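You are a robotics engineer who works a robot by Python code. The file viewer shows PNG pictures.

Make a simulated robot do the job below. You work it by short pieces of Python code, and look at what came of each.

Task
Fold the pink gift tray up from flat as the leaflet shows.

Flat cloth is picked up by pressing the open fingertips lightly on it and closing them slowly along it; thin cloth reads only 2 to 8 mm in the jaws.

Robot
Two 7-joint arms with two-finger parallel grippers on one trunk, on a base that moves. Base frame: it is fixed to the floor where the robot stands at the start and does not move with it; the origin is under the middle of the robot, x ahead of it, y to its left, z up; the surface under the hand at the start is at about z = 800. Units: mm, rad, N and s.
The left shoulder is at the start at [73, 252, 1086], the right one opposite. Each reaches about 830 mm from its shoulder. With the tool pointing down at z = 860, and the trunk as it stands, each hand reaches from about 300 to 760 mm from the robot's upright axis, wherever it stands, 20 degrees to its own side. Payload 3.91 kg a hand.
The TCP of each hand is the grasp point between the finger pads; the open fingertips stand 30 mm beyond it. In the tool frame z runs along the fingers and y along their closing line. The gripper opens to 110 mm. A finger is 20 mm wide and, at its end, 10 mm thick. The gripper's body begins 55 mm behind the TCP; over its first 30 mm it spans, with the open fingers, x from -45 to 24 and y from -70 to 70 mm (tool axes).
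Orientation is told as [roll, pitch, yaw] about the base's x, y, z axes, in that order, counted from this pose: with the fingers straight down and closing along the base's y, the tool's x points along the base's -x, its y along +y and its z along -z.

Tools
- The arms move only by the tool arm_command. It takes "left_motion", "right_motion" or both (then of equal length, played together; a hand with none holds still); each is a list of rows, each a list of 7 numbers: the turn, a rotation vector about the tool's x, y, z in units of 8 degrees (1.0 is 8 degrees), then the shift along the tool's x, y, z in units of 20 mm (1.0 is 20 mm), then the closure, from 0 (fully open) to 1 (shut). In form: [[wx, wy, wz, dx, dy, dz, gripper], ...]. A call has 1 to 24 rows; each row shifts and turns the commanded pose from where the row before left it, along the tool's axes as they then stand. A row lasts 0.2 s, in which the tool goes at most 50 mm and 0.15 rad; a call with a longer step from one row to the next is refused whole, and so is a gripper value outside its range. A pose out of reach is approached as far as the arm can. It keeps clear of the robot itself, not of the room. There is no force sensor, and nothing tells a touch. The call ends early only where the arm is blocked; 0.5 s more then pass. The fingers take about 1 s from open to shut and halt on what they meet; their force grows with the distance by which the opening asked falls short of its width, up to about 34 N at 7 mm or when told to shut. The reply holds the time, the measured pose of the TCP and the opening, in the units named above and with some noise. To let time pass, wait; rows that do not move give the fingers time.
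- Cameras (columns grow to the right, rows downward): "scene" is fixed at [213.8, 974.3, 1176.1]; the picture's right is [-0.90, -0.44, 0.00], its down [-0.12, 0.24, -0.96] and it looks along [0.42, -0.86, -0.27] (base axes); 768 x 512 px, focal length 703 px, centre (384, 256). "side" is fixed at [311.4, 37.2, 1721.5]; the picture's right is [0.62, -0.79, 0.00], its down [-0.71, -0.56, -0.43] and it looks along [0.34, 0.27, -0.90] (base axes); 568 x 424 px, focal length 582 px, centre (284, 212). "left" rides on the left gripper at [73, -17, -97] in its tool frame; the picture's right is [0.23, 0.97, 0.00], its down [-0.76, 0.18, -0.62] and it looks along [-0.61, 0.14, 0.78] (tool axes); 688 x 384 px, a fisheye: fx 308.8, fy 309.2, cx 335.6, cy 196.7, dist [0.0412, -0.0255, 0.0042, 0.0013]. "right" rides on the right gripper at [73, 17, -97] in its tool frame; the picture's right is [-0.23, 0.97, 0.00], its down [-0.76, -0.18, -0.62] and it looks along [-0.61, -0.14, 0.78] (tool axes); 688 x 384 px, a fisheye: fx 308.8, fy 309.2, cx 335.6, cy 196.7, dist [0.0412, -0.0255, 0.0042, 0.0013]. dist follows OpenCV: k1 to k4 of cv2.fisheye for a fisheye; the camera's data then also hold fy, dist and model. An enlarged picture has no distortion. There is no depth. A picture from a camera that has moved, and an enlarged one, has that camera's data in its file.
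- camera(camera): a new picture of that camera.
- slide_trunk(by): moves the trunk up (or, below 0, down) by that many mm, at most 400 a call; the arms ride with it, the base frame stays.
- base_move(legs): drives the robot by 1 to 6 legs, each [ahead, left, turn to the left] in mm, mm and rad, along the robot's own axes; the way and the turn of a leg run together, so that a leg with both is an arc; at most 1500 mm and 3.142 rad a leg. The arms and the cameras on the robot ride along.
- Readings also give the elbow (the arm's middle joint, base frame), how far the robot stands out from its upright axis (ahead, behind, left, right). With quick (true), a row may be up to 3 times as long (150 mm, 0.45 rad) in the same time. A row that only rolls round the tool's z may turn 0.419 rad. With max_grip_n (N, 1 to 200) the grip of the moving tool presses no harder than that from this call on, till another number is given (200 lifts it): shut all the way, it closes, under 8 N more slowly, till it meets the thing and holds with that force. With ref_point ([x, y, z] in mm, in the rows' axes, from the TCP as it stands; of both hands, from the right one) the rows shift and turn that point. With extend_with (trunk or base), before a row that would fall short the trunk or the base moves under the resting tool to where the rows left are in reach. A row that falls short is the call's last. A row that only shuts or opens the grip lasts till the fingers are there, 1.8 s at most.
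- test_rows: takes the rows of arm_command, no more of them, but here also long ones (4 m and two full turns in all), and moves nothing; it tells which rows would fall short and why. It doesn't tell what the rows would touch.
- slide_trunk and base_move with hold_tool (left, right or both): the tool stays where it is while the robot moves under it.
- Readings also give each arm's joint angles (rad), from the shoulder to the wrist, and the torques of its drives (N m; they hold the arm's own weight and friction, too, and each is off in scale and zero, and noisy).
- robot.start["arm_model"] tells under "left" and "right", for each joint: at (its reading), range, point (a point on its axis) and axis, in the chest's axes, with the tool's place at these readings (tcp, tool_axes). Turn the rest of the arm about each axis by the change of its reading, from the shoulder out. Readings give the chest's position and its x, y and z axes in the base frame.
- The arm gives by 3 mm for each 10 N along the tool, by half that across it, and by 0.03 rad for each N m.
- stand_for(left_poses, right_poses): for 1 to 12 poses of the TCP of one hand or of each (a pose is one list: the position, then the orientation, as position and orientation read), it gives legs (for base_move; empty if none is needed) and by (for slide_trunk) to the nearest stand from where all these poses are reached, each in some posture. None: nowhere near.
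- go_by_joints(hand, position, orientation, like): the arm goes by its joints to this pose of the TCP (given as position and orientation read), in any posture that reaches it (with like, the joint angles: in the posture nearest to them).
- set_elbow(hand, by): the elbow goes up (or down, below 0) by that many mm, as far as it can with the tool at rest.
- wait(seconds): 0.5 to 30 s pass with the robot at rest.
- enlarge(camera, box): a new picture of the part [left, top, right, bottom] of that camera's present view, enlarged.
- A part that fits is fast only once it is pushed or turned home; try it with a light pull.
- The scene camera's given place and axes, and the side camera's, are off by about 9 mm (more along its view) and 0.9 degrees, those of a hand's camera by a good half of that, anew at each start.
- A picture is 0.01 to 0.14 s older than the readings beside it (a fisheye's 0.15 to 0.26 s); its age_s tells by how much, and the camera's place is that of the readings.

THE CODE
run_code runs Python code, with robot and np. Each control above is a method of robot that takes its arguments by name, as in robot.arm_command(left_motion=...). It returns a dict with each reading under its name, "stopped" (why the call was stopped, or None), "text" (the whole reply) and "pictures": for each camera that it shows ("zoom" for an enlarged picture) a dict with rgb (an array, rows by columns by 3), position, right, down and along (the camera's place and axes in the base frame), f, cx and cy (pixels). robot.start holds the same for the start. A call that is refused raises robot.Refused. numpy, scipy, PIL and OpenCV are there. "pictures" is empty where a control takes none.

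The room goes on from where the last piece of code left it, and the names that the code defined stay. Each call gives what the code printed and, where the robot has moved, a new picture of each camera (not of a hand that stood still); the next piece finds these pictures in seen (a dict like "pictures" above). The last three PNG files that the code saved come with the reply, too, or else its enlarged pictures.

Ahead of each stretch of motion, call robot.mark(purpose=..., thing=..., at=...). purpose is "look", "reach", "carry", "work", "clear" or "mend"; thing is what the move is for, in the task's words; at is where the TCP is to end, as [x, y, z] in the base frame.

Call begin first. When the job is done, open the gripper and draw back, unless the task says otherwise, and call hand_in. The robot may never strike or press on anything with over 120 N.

Request:
begin()

```text
The code runs in /workdir/runs/start0.
time_s: 0.0
left_position: [387.6, 330.8, 1096.3]
left_orientation: [-0.001, -0.001, 0.0]
left_grip_width: 110.1
left_joint angles: [0.276, 2.138, 0.648, 2.059, 2.206, -1.58, 0.752]
left_joint torques: [9.3, 8.98, 5.92, -3.65, -0.06, 0.04, 0.08]
left_elbow: [150.4, 521.3, 1262.5]
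right_position: [508.5, -1.5, 1074.3]
right_orientation: [0.0, -0.001, 0.0]
right_grip_width: 110.0
right_joint angles: [2.25, 0.122, -1.208, 1.375, -1.499, 1.97, -1.847]
right_joint torques: [17.06, 1.84, 7.88, 0.74, -0.13, -0.08, 0.45]
right_elbow: [402.1, -267.8, 1142.5]
trunk travel left (down, up): [-350.0, 164.0]
robot x, y, heading: [-4.2, -1.6, 0.004]
stands out: [553.0, 306.0, 603.0, 337.0]
chest position: [57.3, -0.7, 1096.0]
chest axes: [[0.8595, 0.0, -0.5112], [0.0, 1.0, 0.0], [0.5112, 0.0, 0.8595]]
at 0 s; pictures: scene, right, left, side
```

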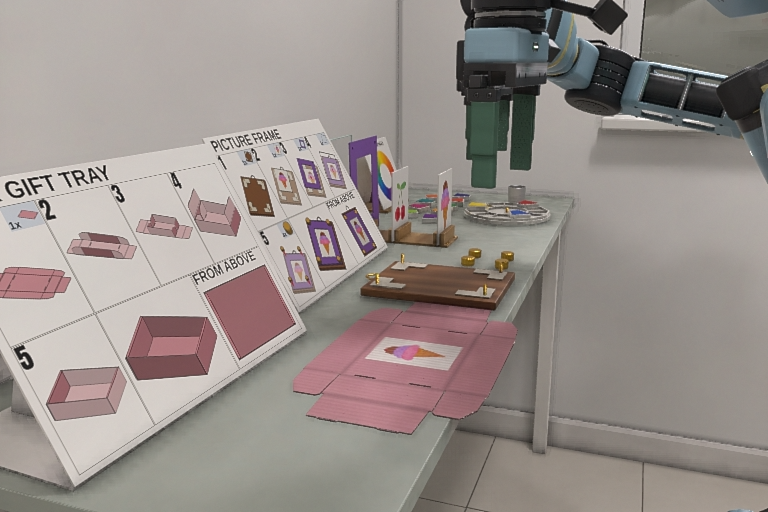

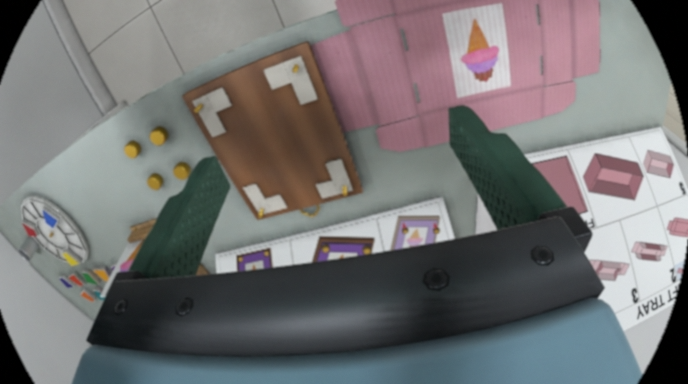

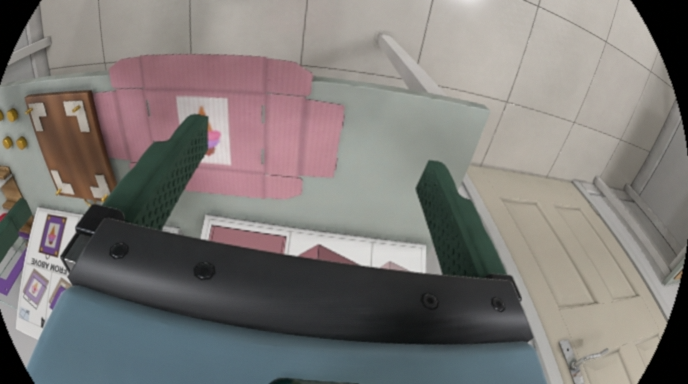

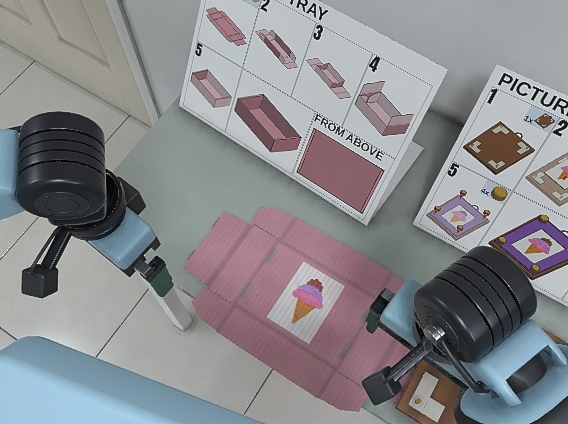

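```python
from PIL import Image
import os
def save(p,name):
    Image.fromarray(p['rgb']).save(name)
z=robot.enlarge(camera='scene',box=[0,150,260,330]); save(z['pictures']['zoom'],'a.png')
print(z['text'])
z=robot.enlarge(camera='scene',box=[20,290,250,450]); save(z['pictures']['zoom'],'b.png')
z=robot.enlarge(camera='side',box=[180,0,440,200]); save(z['pictures']['zoom'],'c.png')
print(robot.start.keys())
print(robot.start['arm_model'])
```

```text
2.84 times; it has an f, cx and cy of its own
dict_keys(['stopped', 'text', 'time_s', 'left_position', 'left_orientation', 'left_grip_width', 'left_joint angles', 'left_joint torques', 'left_elbow', 'right_position', 'right_orientation', 'right_grip_width', 'right_joint angles', 'right_joint torques', 'right_elbow', 'trunk travel left (down, up)', 'robot x, y, heading', 'stands out', 'chest position', 'chest axes', 'pictures', 'arm_model'])
{'left': {'at': [0.27646, 2.1382, 0.64769, 2.05966, 2.2054, -1.5797, 0.75171], 'range': [[-1.15192, 2.96706], [-0.40143, 2.56563], [-2.56563, 2.56563], [0.03491, 2.51327], [-2.86234, 2.86234], [-2.00713, 2.00713], [-3.00197, 3.00197]], 'point': [[20.0, 182.0, 0.0], [20.0, 252.0, 0.0], [5.4, 336.2, 51.6], [-10.0, 522.9, 193.3], [56.3, 473.6, 254.5], [186.6, 331.1, 334.1], [214.7, 331.1, 286.9]], 'axis': [[0.0, -1.0, 0.0], [0.962, 0.0, 0.2729], [0.1467, -0.8433, -0.5171], [0.764, 0.4286, -0.4823], [-0.6236, 0.6823, -0.3815], [-0.5863, -0.731, -0.3491], [-0.5115, -0.0001, 0.8593]], 'slides': [False, False, False, False, False, False, False], 'tcp': [283.8, 331.1, 170.9], 'tool_axes': [[-0.8593, -0.0008, -0.5115], [-0.0008, 1.0, -0.0003], [0.5115, 0.0001, -0.8593]]}, 'right': {'at': [2.25025, 0.122, -1.20707, 1.37567, -1.49871, 1.96978, -1.84743], 'range': [[-1.15192, 2.96706], [-0.40143, 2.56563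], [-2.56563, 2.56563], [0.03491, 2.51327], [-2.86234, 2.86234], [-2.00713, 2.00713], [-3.00197, 3.00197]], 'point': [[20.0, -182.0, 0.0], [20.0, -252.0, 0.0], [97.1, -264.2, 62.3], [272.9, -264.7, 218.0], [298.1, -186.5, 279.8], [301.7, -1.3, 376.4], [329.9, -1.3, 329.2]], 'axis': [[0.0, -1.0, 0.0], [0.6283, 0.0, -0.778], [0.7722, -0.1217, 0.6236], [-0.6209, -0.353, 0.6999], [0.0173, 0.8865, 0.4625], [-0.8264, 0.273, -0.4925], [0.5119, 0.0, -0.8591]], 'slides': [False, False, False, False, False, False, False], 'tcp': [399.0, -1.3, 213.2], 'tool_axes': [[-0.8591, -0.0001, -0.5119], [0.0, 1.0, -0.0001], [0.5119, 0.0, -0.8591]]}}
at 0 s; pictures: a.png, b.png, c.png
```

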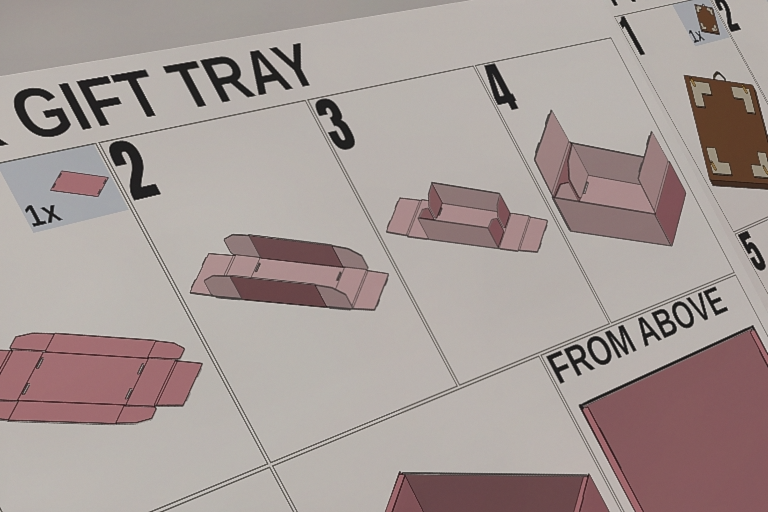

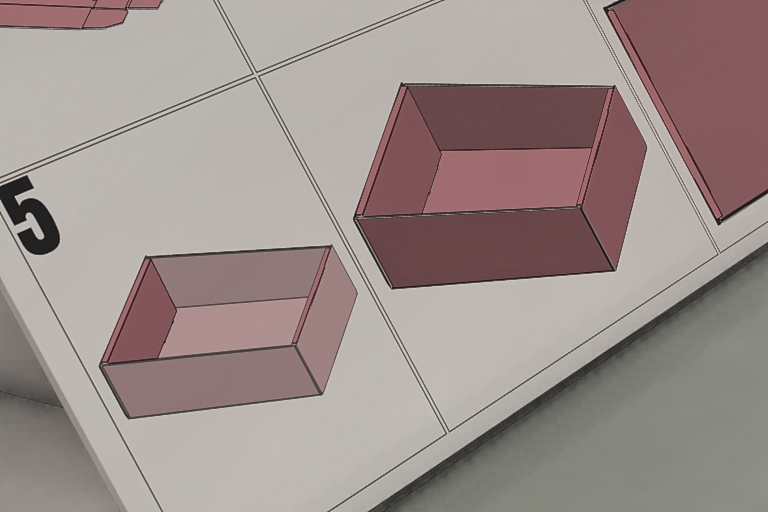

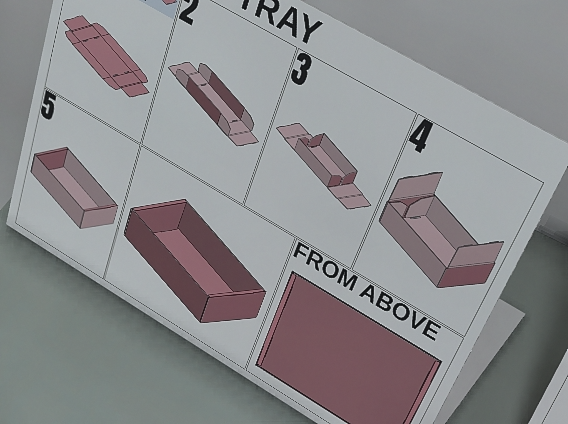

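```python
z=robot.enlarge(camera='scene',box=[125,175,253,260]); save(z['pictures']['zoom'],'a.png')
z=robot.enlarge(camera='scene',box=[0,215,140,310]); save(z['pictures']['zoom'],'b.png')
z=robot.enlarge(camera='side',box=[300,50,420,140]); save(z['pictures']['zoom'],'c.png')
```

```text
at 0 s; pictures: a.png, b.png, c.png
```

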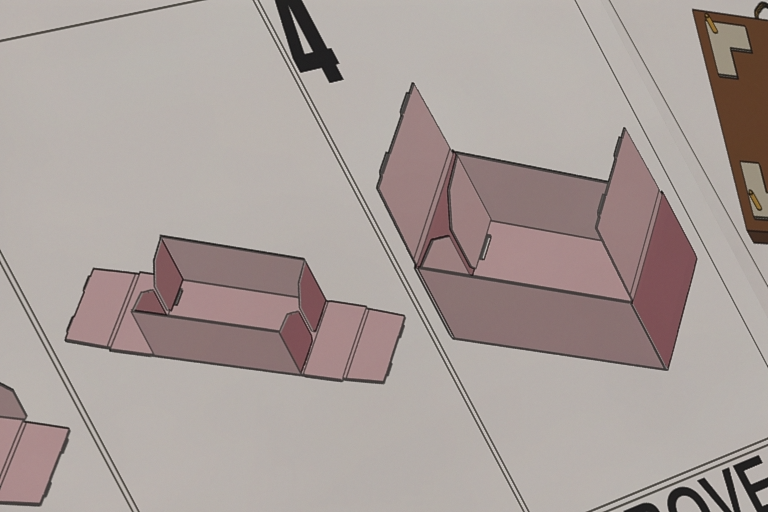

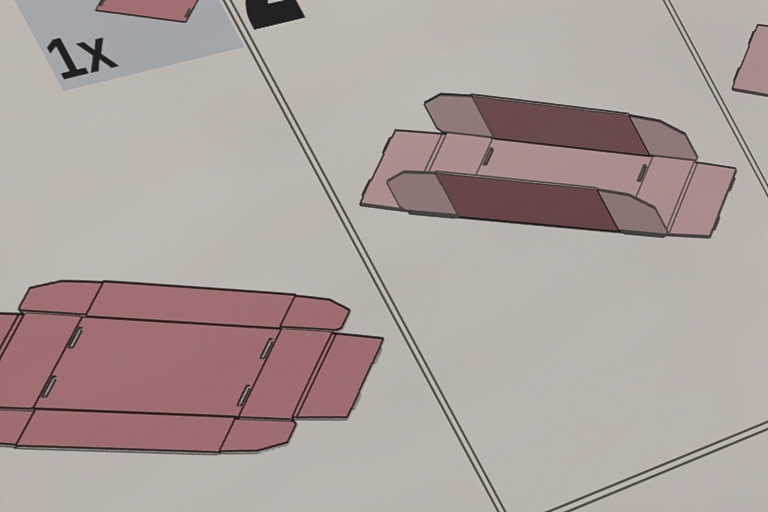

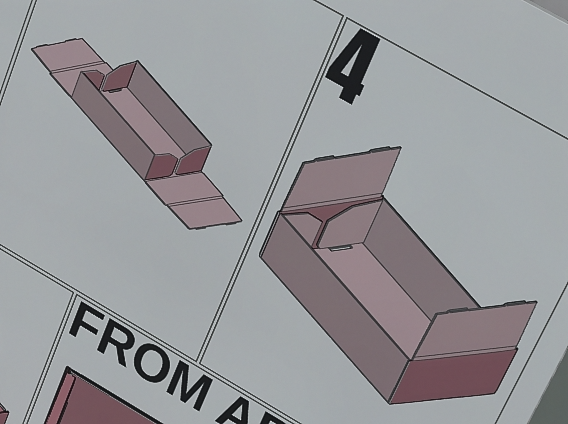

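```python
z=robot.enlarge(camera='scene',box=[280,285,530,450]); Z1=z['pictures']['zoom']; save(Z1,'a.png')
z=robot.enlarge(camera='side',box=[175,195,420,420]); Z2=z['pictures']['zoom']; save(Z2,'b.png')
z=robot.enlarge(camera='left',box=[80,30,360,220]); Z3=z['pictures']['zoom']; save(Z3,'c.png')
for Z in (Z1,Z2,Z3):
    print({k:(v if k!='rgb' else v.shape) for k,v in Z.items()})
for c,Z in robot.start['pictures'].items():
    print(c,{k:(v if k!='rgb' else v.shape) for k,v in Z.items()})
```

```text
{'position': array([ 213.8,  974.3, 1176.1]), 'right': array([-0.8983, -0.4395,  0.    ]), 'down': array([-0.1199,  0.245 , -0.9621]), 'along': array([ 0.4228, -0.8642, -0.2728]), 'f': 2160.7, 'cx': 319.5, 'cy': -86.5, 'age_s': 0.131, 'rgb': (512, 768, 3)}
{'position': array([ 311.4,   37.2, 1721.5]), 'right': array([ 0.616 , -0.7878,  0.    ]), 'down': array([-0.7111, -0.556 , -0.4304]), 'along': array([ 0.339 ,  0.2651, -0.9027]), 'f': 1097.6, 'cx': 258.6, 'cy': 32.0, 'age_s': 0.12, 'rgb': (424, 568, 3)}
{'position': array([ 314.9,  313.4, 1194.5]), 'right': array([-0.2287,  0.9735, -0.    ]), 'down': array([0.7614, 0.1788, 0.6231]), 'along': array([ 0.6066,  0.1425, -0.7822]), 'f': 527.8, 'cx': 642.1, 'cy': 527.5, 'age_s': 0.202, 'rgb': (688, 688, 3)}
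scene {'position': array([ 213.8,  974.3, 1176.1]), 'right': array([-0.8983, -0.4395,  0.    ]), 'down': array([-0.1199,  0.245 , -0.9621]), 'along': array([ 0.4228, -0.8642, -0.2728]), 'f': 703.4, 'cx': 384.0, 'cy': 256.0, 'age_s': 0.131, 'rgb': (512, 768, 3)}
right {'position': array([ 434.4,   15.2, 1172.4]), 'right': array([ 2.269e-01,  9.740e-01, -8.000e-04]), 'down': array([ 0.7618, -0.177 ,  0.6233]), 'along': array([ 0.6069, -0.142 , -0.782 ]), 'f': 308.8, 'cx': 335.6, 'cy': 196.7, 'fy': 309.2, 'dist': array([ 0.0412, -0.0255,  0.0042,  0.0013]), 'model': 'fisheye', 'age_s': 0.189, 'rgb': (384, 688, 3)}
left {'position': array([ 314.9,  313.4, 1194.5]), 'right': array([-0.2287,  0.9735, -0.    ]), 'down': array([0.7614, 0.1788, 0.6231]), 'along': array([ 0.6066,  0.1425, -0.7822]), 'f': 308.8, 'cx': 335.6, 'cy': 196.7, 'fy': 309.2, 'dist': array([ 0.0412, -0.0255,  0.0042,  0.0013]), 'model': 'fisheye', 'age_s': 0.202, 'rgb': (384, 688, 3)}
side {'position': array([ 311.4,   37.2, 1721.5]), 'right': array([ 0.616 , -0.7878,  0.    ]), 'down': array([-0.7111, -0.556 , -0.4304]), 'along': array([ 0.339 ,  0.2651, -0.9027]), 'f': 582.5, 'cx': 284.0, 'cy': 212.0, 'age_s': 0.12, 'rgb': (424, 568, 3)}
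at 0 s; pictures: a.png, b.png, c.png
```

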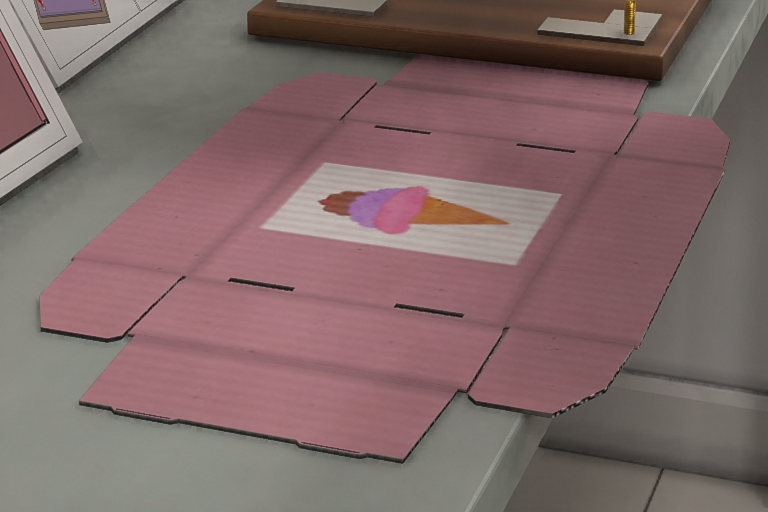

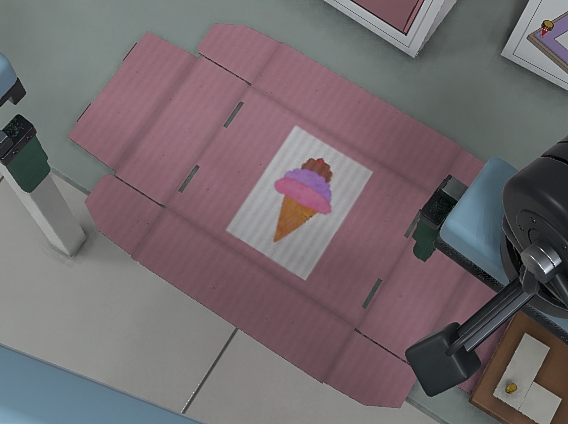

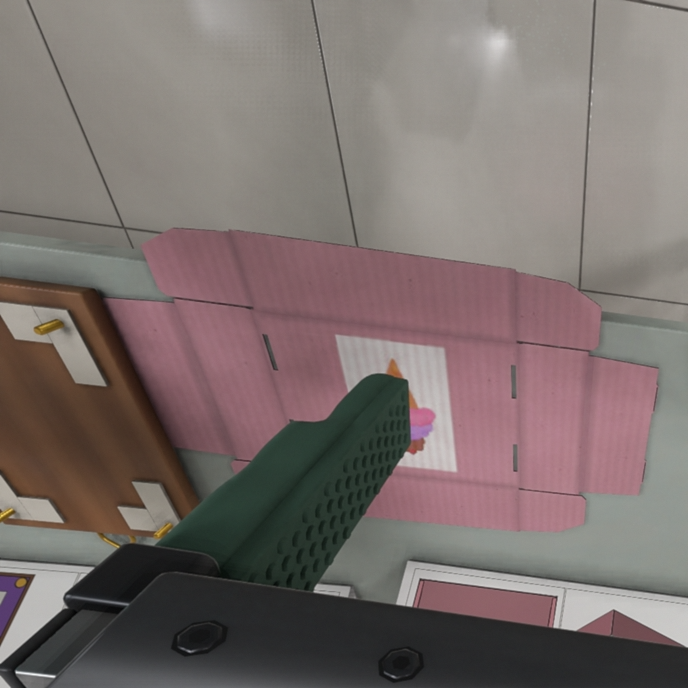

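```python
import cv2
def proj(P,pts):
    pts=np.asarray(pts,float); d=pts-P['position']
    x=d@P['right']; y=d@P['down']; z=d@P['along']
    if P.get('model')=='fisheye':
        r=np.hypot(x,y); th=np.arctan2(r,z); k=P['dist']
        td=th*(1+k[0]*th**2+k[1]*th**4+k[2]*th**6+k[3]*th**8)
        s=td/np.maximum(r,1e-9)
        return np.stack([P['cx']+P['f']*x*s,P['cy']+P['fy']*y*s],-1)
    return np.stack([P['cx']+P['f']*x/z,P['cy']+P['f']*y/z],-1)
def ray(P,u,v):
    x=(u-P['cx'])/P['f']; y=(v-P['cy'])/P.get('fy',P['f'])
    if P.get('model')=='fisheye':
        td=np.hypot(x,y); th=td; k=P['dist']
        for i in range(20):
            th=td/(1+k[0]*th**2+k[1]*th**4+k[2]*th**6+k[3]*th**8)
        s=np.sin(th)/max(td,1e-9); d=np.array([x*s,y*s,np.cos(th)])
    else: d=np.array([x,y,1.])
    d=d[0]*P['right']+d[1]*P['down']+d[2]*P['along']
    return d/np.linalg.norm(d)
def onz(P,u,v,z=800):
    d=ray(P,u,v); return P['position']+d*(z-P['position'][2])/d[2]
def tri(obs):
    A=np.zeros((3,3)); b=np.zeros(3)
    for P,u,v in obs:
        d=ray(P,u,v); M=np.eye(3)-np.outer(d,d); A+=M; b+=M@P['position']
    p=np.linalg.solve(A,b)
    return p,[np.linalg.norm(np.cross(p-P['position'],ray(P,u,v))) for P,u,v in obs]
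def ortho(P,z=800,xr=(280,700),yr=(-150,450),s=2,grid=50):
    # rows: x decreasing (far at top), columns: y decreasing (left at left)
    xs=np.arange(xr[1],xr[0],-1/s); ys=np.arange(yr[1],yr[0],-1/s)
    X,Y=np.meshgrid(xs,ys,indexing='ij')
    uv=proj(P,np.stack([X,Y,np.full_like(X,z)],-1)).astype(np.float32)
    im=cv2.remap(P['rgb'],uv[...,0],uv[...,1],cv2.INTER_CUBIC)
    im=np.ascontiguousarray(im)
    if grid:
        for x in range(int(np.ceil(xr[0]/grid)*grid),int(xr[1]),grid):
            r=int((xr[1]-x)*s); cv2.line(im,(0,r),(12,r),(255,255,0),1); cv2.putText(im,str(x),(14,r+4),0,0.4,(255,255,0),1)
            for y in range(int(np.ceil(yr[0]/grid)*grid),int(yr[1]),grid):
                c=int((yr[1]-y)*s); cv2.drawMarker(im,(c,r),(0,255,255),cv2.MARKER_CROSS,5,1)
        for y in range(int(np.ceil(yr[0]/grid)*grid),int(yr[1]),grid):
            c=int((yr[1]-y)*s); cv2.line(im,(c,0),(c,12),(255,255,0),1); cv2.putText(im,str(y),(c-12,24),0,0.4,(255,255,0),1)
    return im
z=robot.enlarge(camera='right',box=[280,0,620,190]); Z4=z['pictures']['zoom']
Image.fromarray(ortho(Z2)).save('a.png')
Image.fromarray(ortho(Z3)).save('b.png')
Image.fromarray(ortho(Z4)).save('c.png')
# white picture corners
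for obs in [[(Z1,261,228),(Z2,296,126)],[(Z1,324,163),(Z2,373,172),],[(Z1,562,195),(Z2,305,280),(Z3,336,335)],[(Z1,517,265),(Z2,226,231),(Z3,444,348)],[(Z1,261,228),(Z2,296,126),(Z3,457,471)]]:
    print(tri(obs))
```

```text
(array([606.77234829, 225.16190653, 797.16681216]), [np.float64(1.1283541173114926), np.float64(1.1283541173113916)])
(array([615.07219809, 146.04906308, 795.8294184 ]), [np.float64(1.5779694178228085), np.float64(1.5779694178226458)])
(array([500.58438659, 130.3084276 , 797.98782102]), [np.float64(6.45052931148297), np.float64(4.946731945599008), np.float64(9.25746810439892)])
(array([492.29017117, 208.29659622, 798.12970109]), [np.float64(5.859857780543924), np.float64(5.542901656623938), np.float64(9.207818477146873)])
(array([605.42897835, 218.87641603, 795.36124879]), [np.float64(5.1611785700320745), np.float64(6.127371215508013), np.float64(9.804165825066306)])
at 0 s; pictures: a.png, b.png, c.png
```

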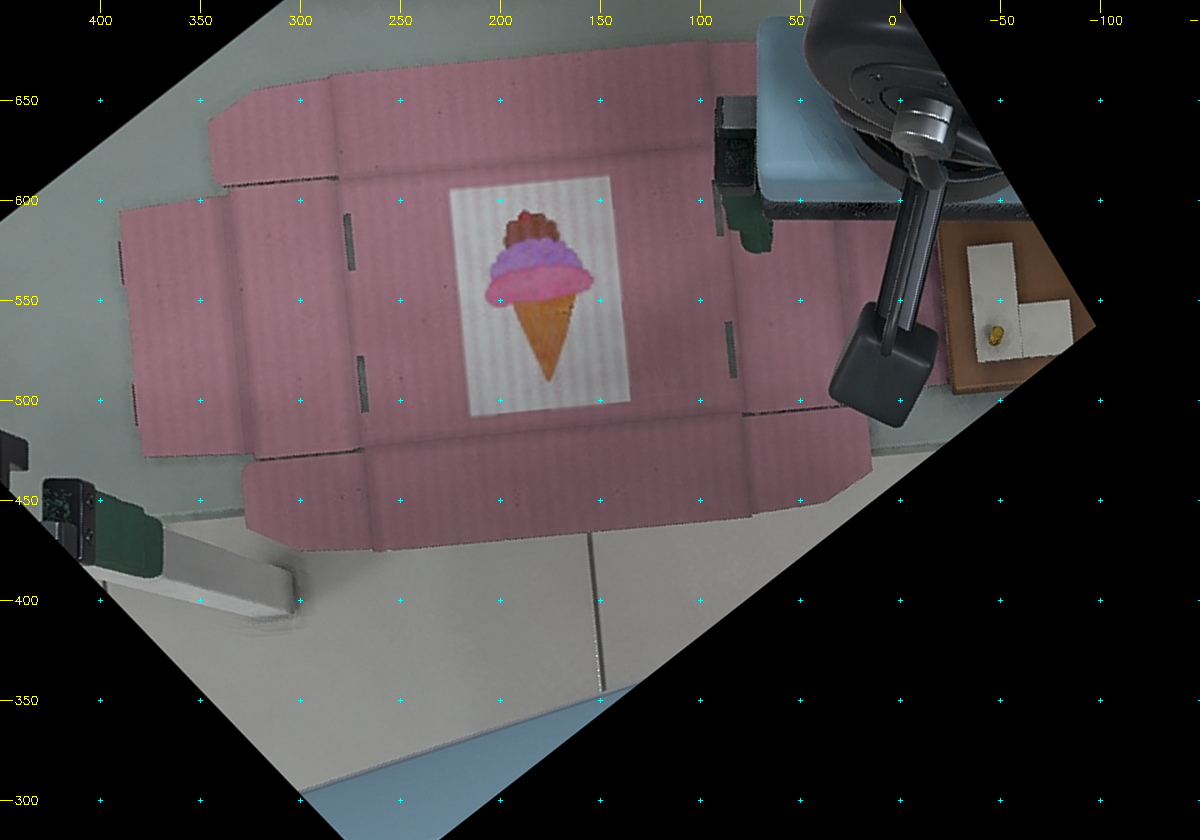

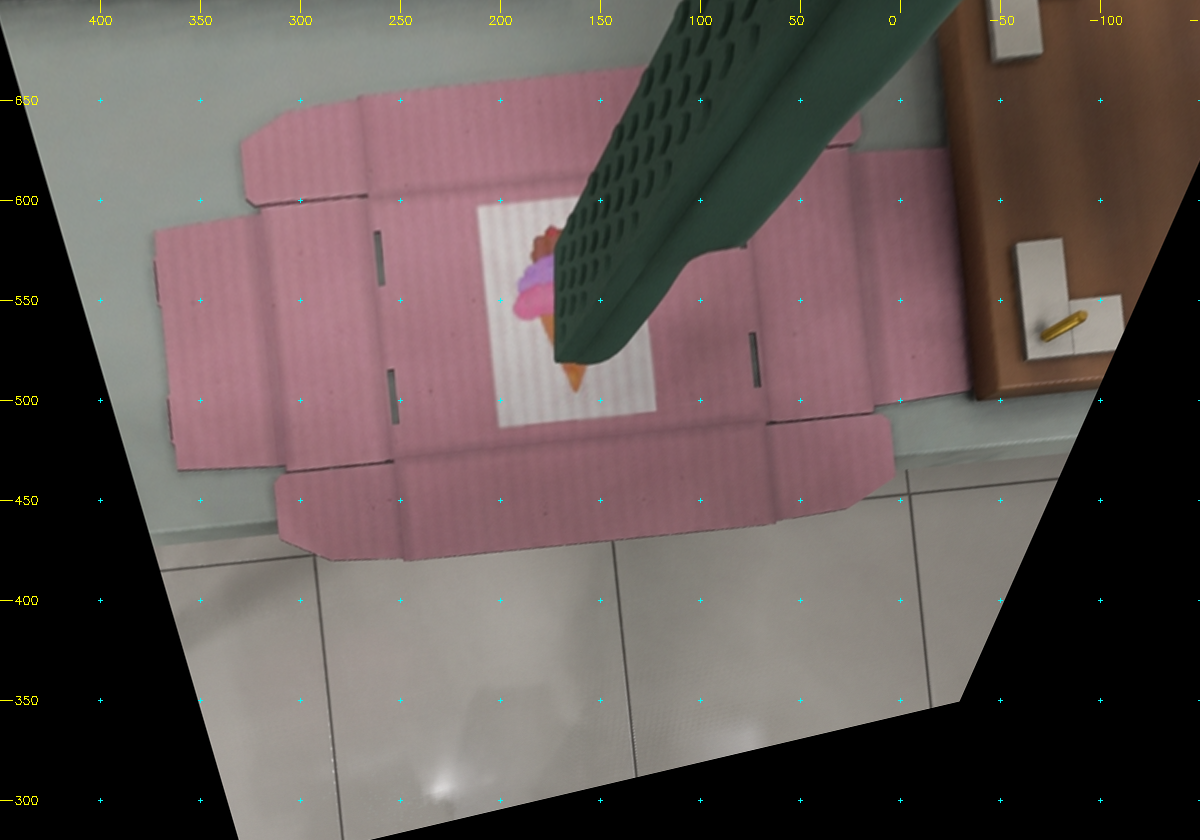

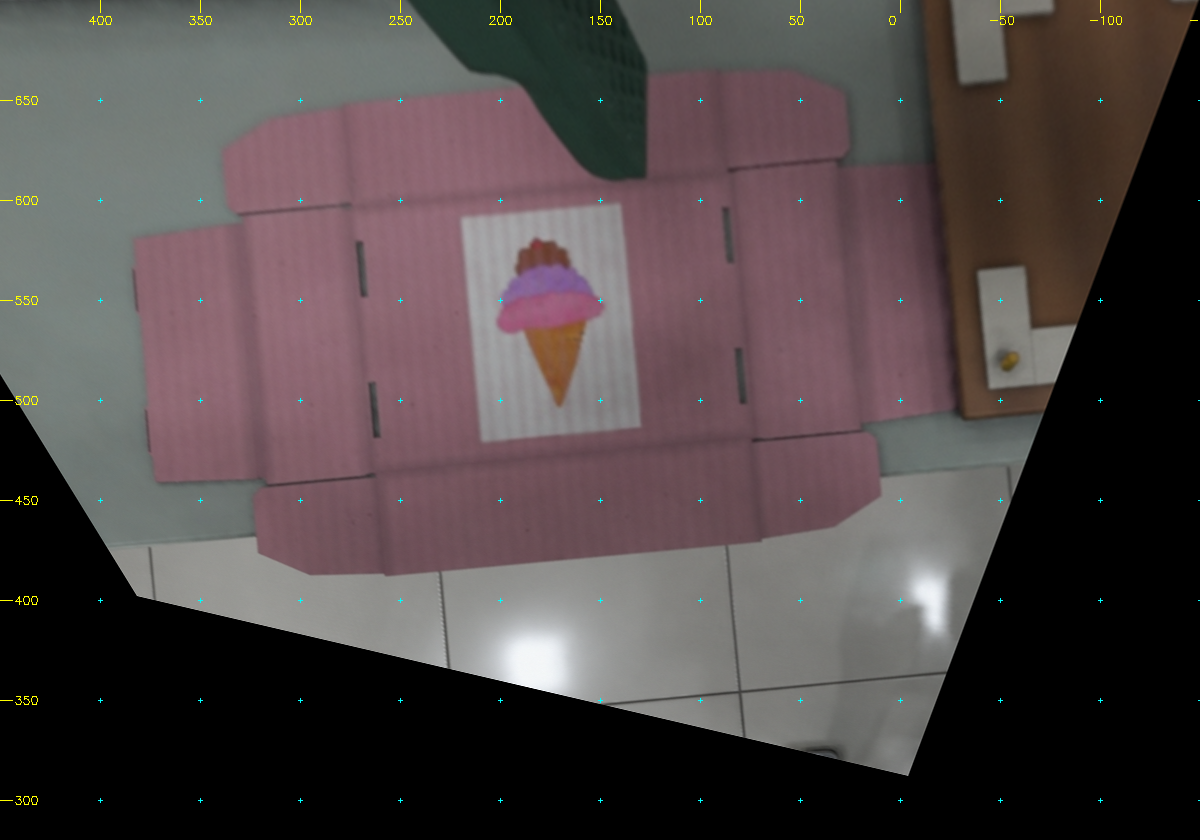

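```python
z=robot.enlarge(camera='scene',box=[440,80,560,200]); Z5=z['pictures']['zoom']; save(Z5,'a.png')
z=robot.enlarge(camera='scene',box=[390,265,518,350]); Z6=z['pictures']['zoom']; save(Z6,'b.png')
z=robot.enlarge(camera='scene',box=[290,360,440,445]); Z7=z['pictures']['zoom']; save(Z7,'c.png')
```

```text
at 0 s; pictures: a.png, b.png, c.png
```

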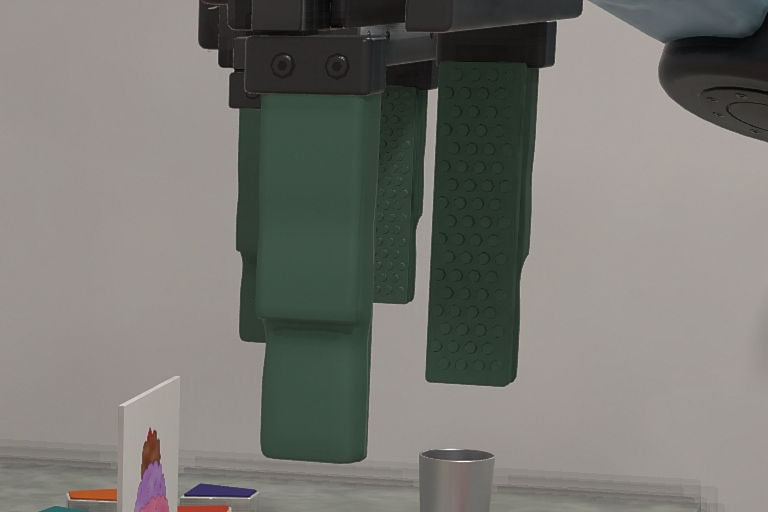

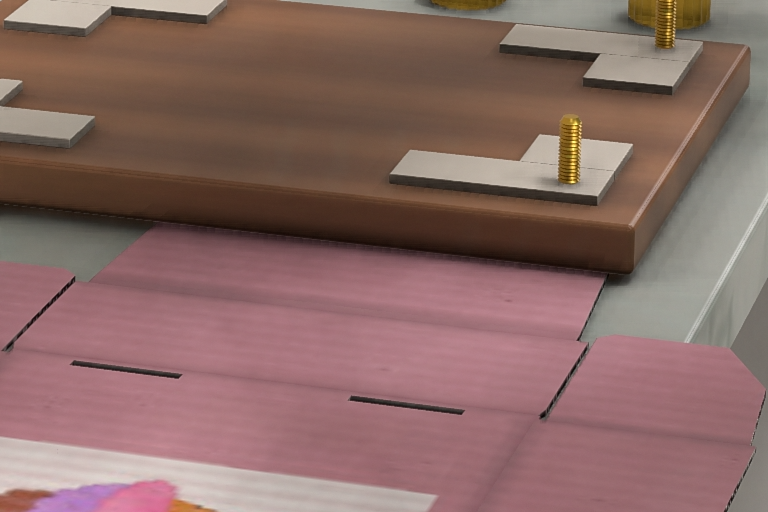

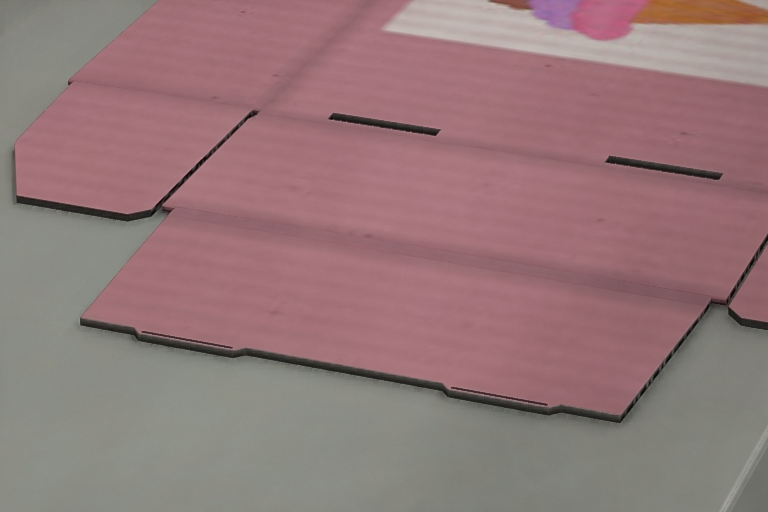

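```python
from scipy.spatial.transform import Rotation as Rot
from scipy.optimize import least_squares
def zoom(cam,box):
    return robot.enlarge(camera=cam,box=[int(round(b)) for b in box])['pictures']['zoom']
# close views of the blank from each camera
Zs={'side':[zoom('side',[180,200,300,320]),zoom('side',[260,240,400,360]),zoom('side',[240,300,400,420])],
    'scene':[Z1,Z6,Z7],
    'left':[zoom('left',[220,40,360,210]),zoom('left',[90,40,240,200])],
    'right':[zoom('right',[330,0,480,160]),zoom('right',[460,0,620,140])]}
def mosaic(Ps,z=800,xr=(390,700),yr=(-60,410),s=3,fix=lambda P:P):
    out=None
    for P in sorted(Ps,key=lambda P:P['f']):
        im=ortho(fix(P),z,xr,yr,s,0)
        Q=dict(fix(P)); Q['rgb']=np.full_like(P['rgb'],255); m=ortho(Q,z,xr,yr,s,0)[...,0]>=254
        m=cv2.erode(m.astype(np.uint8),np.ones((5,5),np.uint8))>0
        if out is None: out=im*0
        out[m]=im[m]
    return out
M={c:mosaic(Zs[c]+{'side':[Z2],'scene':[],'left':[Z3],'right':[Z4]}[c]) for c in Zs}
Image.fromarray(M['side']).save('a.png');Image.fromarray(M['right']).save('b.png');Image.fromarray(M['scene']).save('c.png')
```

```text
at 0 s; pictures: a.png, b.png, c.png
```

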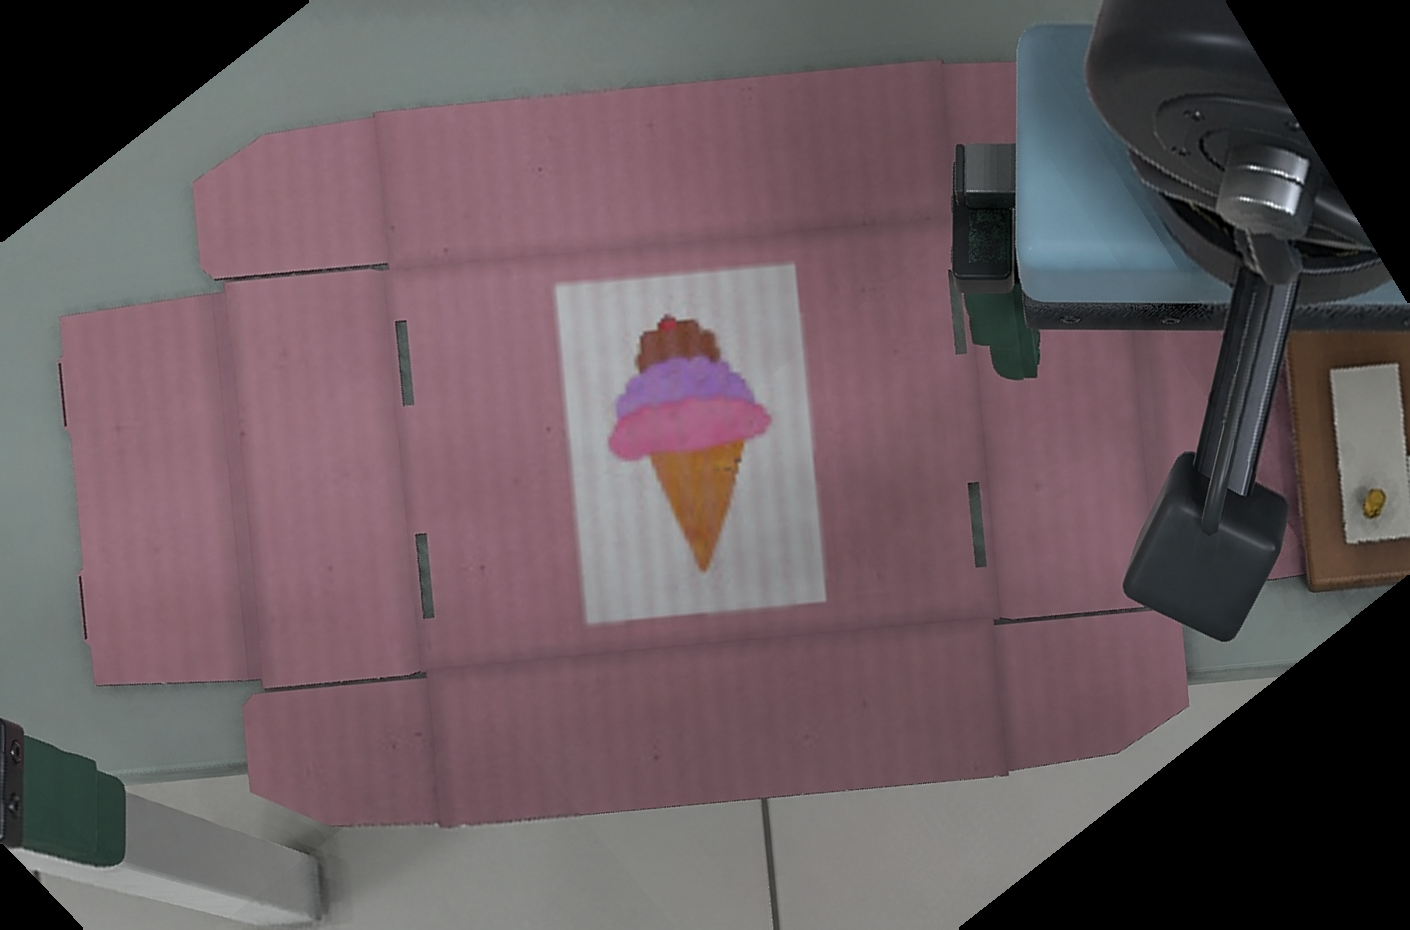

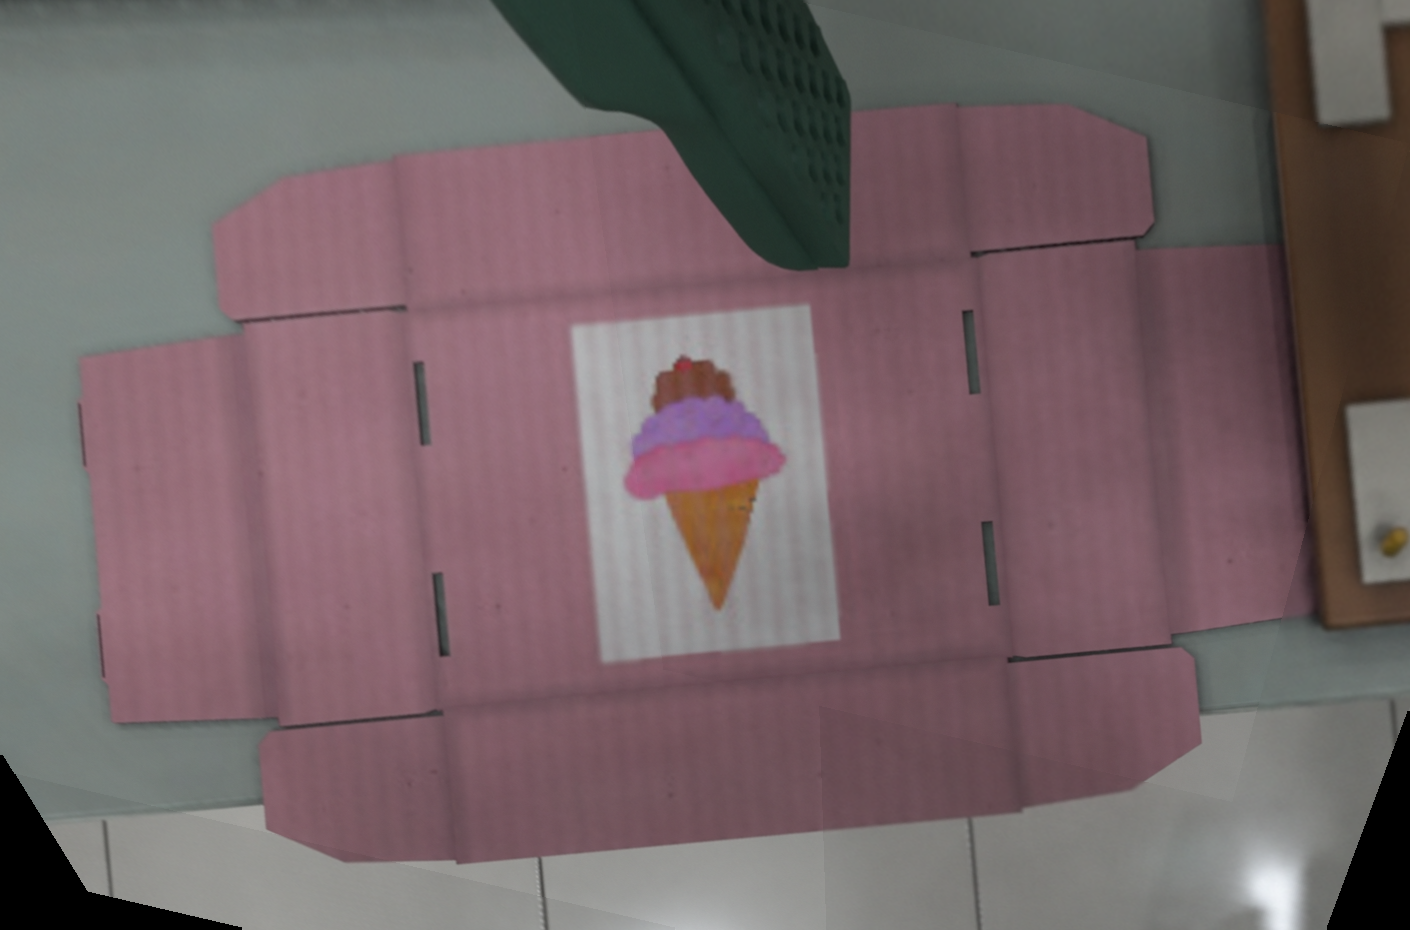

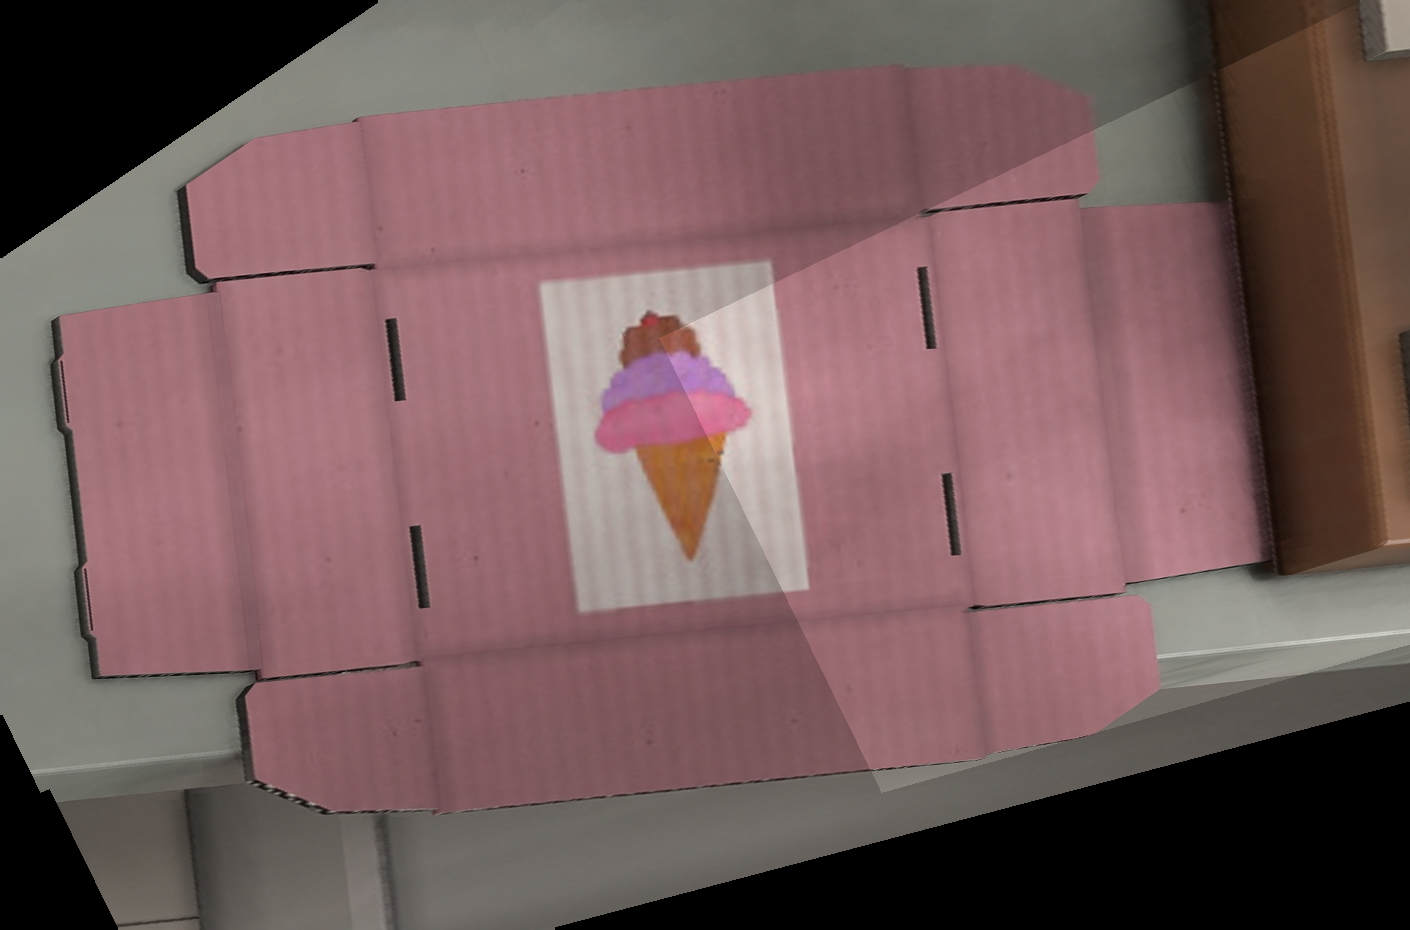

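```python
Image.fromarray(M['left']).save('a.png')
Z8=zoom('side',[120,230,200,310]); save(Z8,'b.png')
Z9=zoom('left',[380,130,560,310]); save(Z9,'c.png')
S0=robot.start
def Rtool(o):
    return Rot.from_euler('xyz',o).as_matrix()@np.diag([-1.,1,-1])
def pose(r,h): return np.array(r[h+'_position'],float),Rtool(r[h+'_orientation'])
for h in ('left','right'):
    p,R=pose(S0,h)
    for sy in (1,-1):
        pts=[p+R@np.array([sx*10,sy*yy,30]) for yy in (55,65) for sx in (1,-1)]
        print(h,sy,'scene',proj(Z5,pts).round(0).tolist(),'side',proj(Z8,pts).round(0).tolist())
p,R=pose(S0,'left'); print(proj(Z9,[p+R@np.array([sx*10,yy,30]) for yy in (55,65) for sx in (1,-1)]))
```

```text
left 1 scene [[440.0, 464.0], [345.0, 456.0], [425.0, 472.0], [329.0, 464.0]] side [[-81.0, 84.0], [-18.0, 21.0], [-111.0, 59.0], [-48.0, -3.0]]
left -1 scene [[572.0, 387.0], [488.0, 381.0], [582.0, 381.0], [499.0, 375.0]] side [[270.0, 371.0], [333.0, 302.0], [304.0, 398.0], [366.0, 329.0]]
right 1 scene [[358.0, 332.0], [298.0, 328.0], [349.0, 336.0], [288.0, 332.0]] side [[1407.0, 584.0], [1458.0, 513.0], [1369.0, 556.0], [1420.0, 485.0]]
right -1 scene [[454.0, 293.0], [399.0, 290.0], [462.0, 290.0], [407.0, 286.0]] side [[1839.0, 904.0], [1888.0, 827.0], [1881.0, 935.0], [1929.0, 857.0]]
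[[206.40219932 140.00810746]
 [155.89300435 232.8251442 ]
 [260.79303371 151.64411057]
 [206.66797793 242.77246435]]
at 0 s; pictures: a.png, b.png, c.png
```

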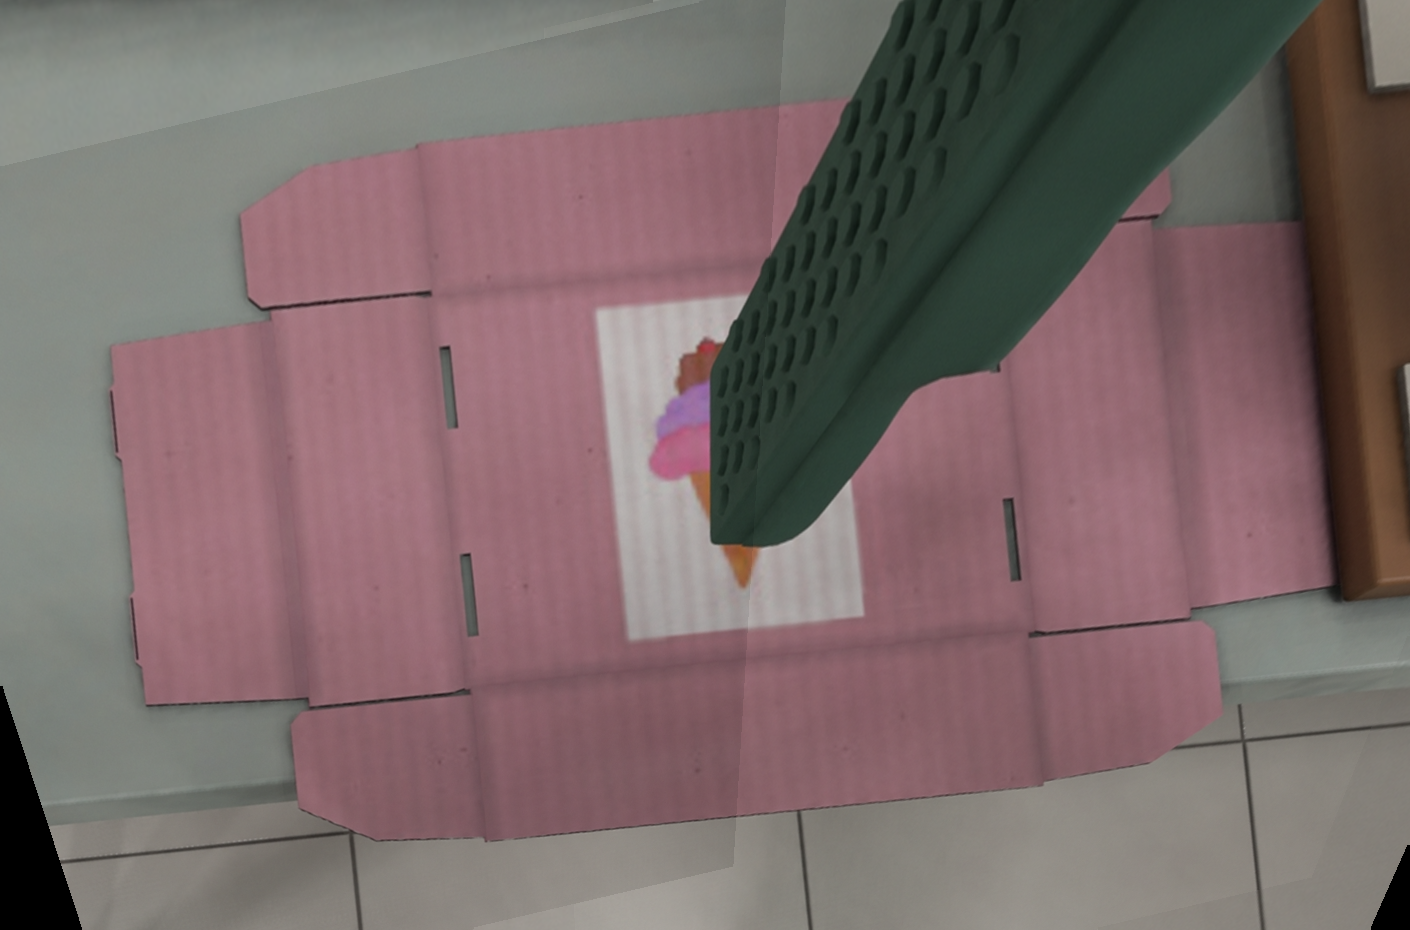

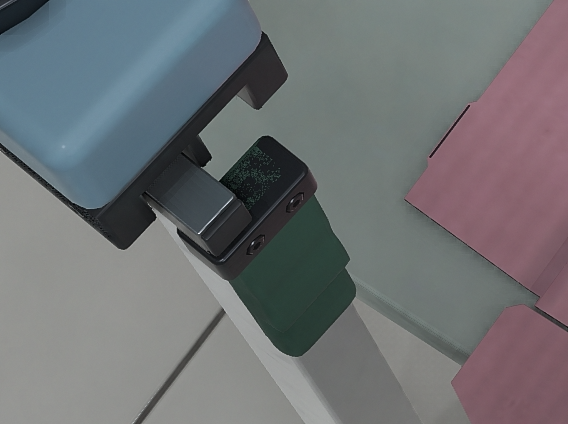

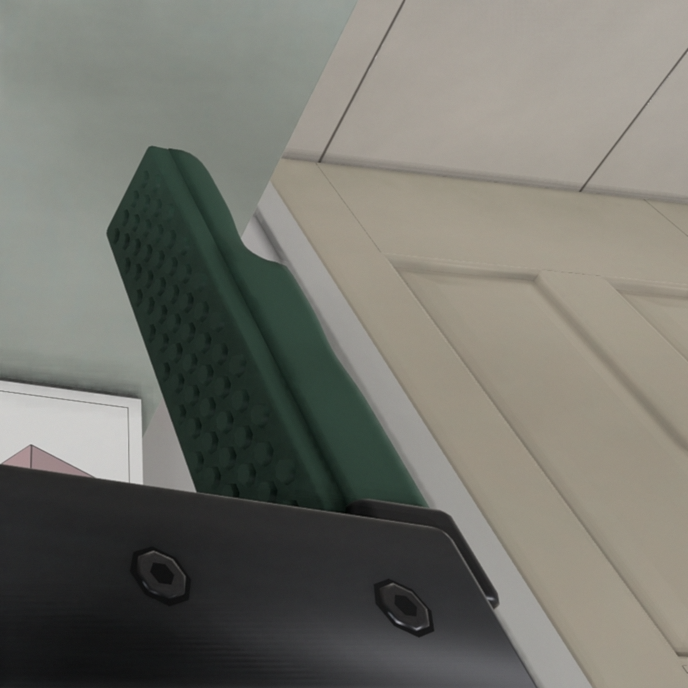

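```python
Z10=zoom('right',[130,120,290,280]); save(Z10,'a.png')
Z11=zoom('right',[400,70,560,230]); save(Z11,'b.png')
Z12=zoom('left',[110,80,270,240]); save(Z12,'c.png')
feat={
'pFL':[(555,285),(571,325),(539,283),(595,309)],
'pFR':[(795,263),(810,304),(771,260),None],
'pNL':[(586,624),(602,663),(579,612),(628,640)],
'pNR':[(826,601),(840,639),(809,589),(864,616)],
'sLF':[(405,363),(422,403),(395.5,359.5),(448.5,387)],
'sLN':[(425,575.5),(441,614),(420,566.5),(469.5,594.5)],
'sRF':[None,(971,352),(927,307.5),None],
'sRN':[(977,524.5),(990.5,563),(951.5,514),(1012,539.5)],
'fLF':[(60,317),(80,358),(61,316),(111,346)],
'fLN':[(95,685),(112,722),(100,675),(146,704)],
'eLF':[(193,183),(213,225),(187,186),(240,214)],
'eLN':[(250,792),(266,829),(254,778),(299,808)],
'eRN':[(1189,706),(1201,743),(1160,686),(1222,715)],
'wLF':[(373,113),(392,156),(358,118),(416,144)],
'wLN':[(440,827),(457,863),(436,812),(485,841)],
'wRN':[(1007,775),(1022,812),None,(1043,786)],
'wRF':[(942,60),(958,103),(904,65),None],
'eRF':[None,(1146,137),(1091,98),None]}
def m2w(u,v): return np.array([700-v/3,410-u/3,800.])
def camR(P):
    A=np.stack([P['right'],P['down'],P['along']],1); U,s,Vt=np.linalg.svd(A); return U@Vt
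OBS=[]  # (cam, position, R, dir in cam frame, key or known point, sigma mm)
def addobs(cam,P,d,key,sig=0.4):
    R=camR(P); d=d/np.linalg.norm(d); OBS.append((cam,np.array(P['position'],float),R,R.T@d,key,sig))
for k,l in feat.items():
    for c,uv in zip(['side','right','scene','left'],l):
        if uv is not None:
            P=Zs[c][0]; addobs(c,P,m2w(*uv)-P['position'],k,0.3)
```

```text
at 0 s; pictures: a.png, b.png, c.png
```

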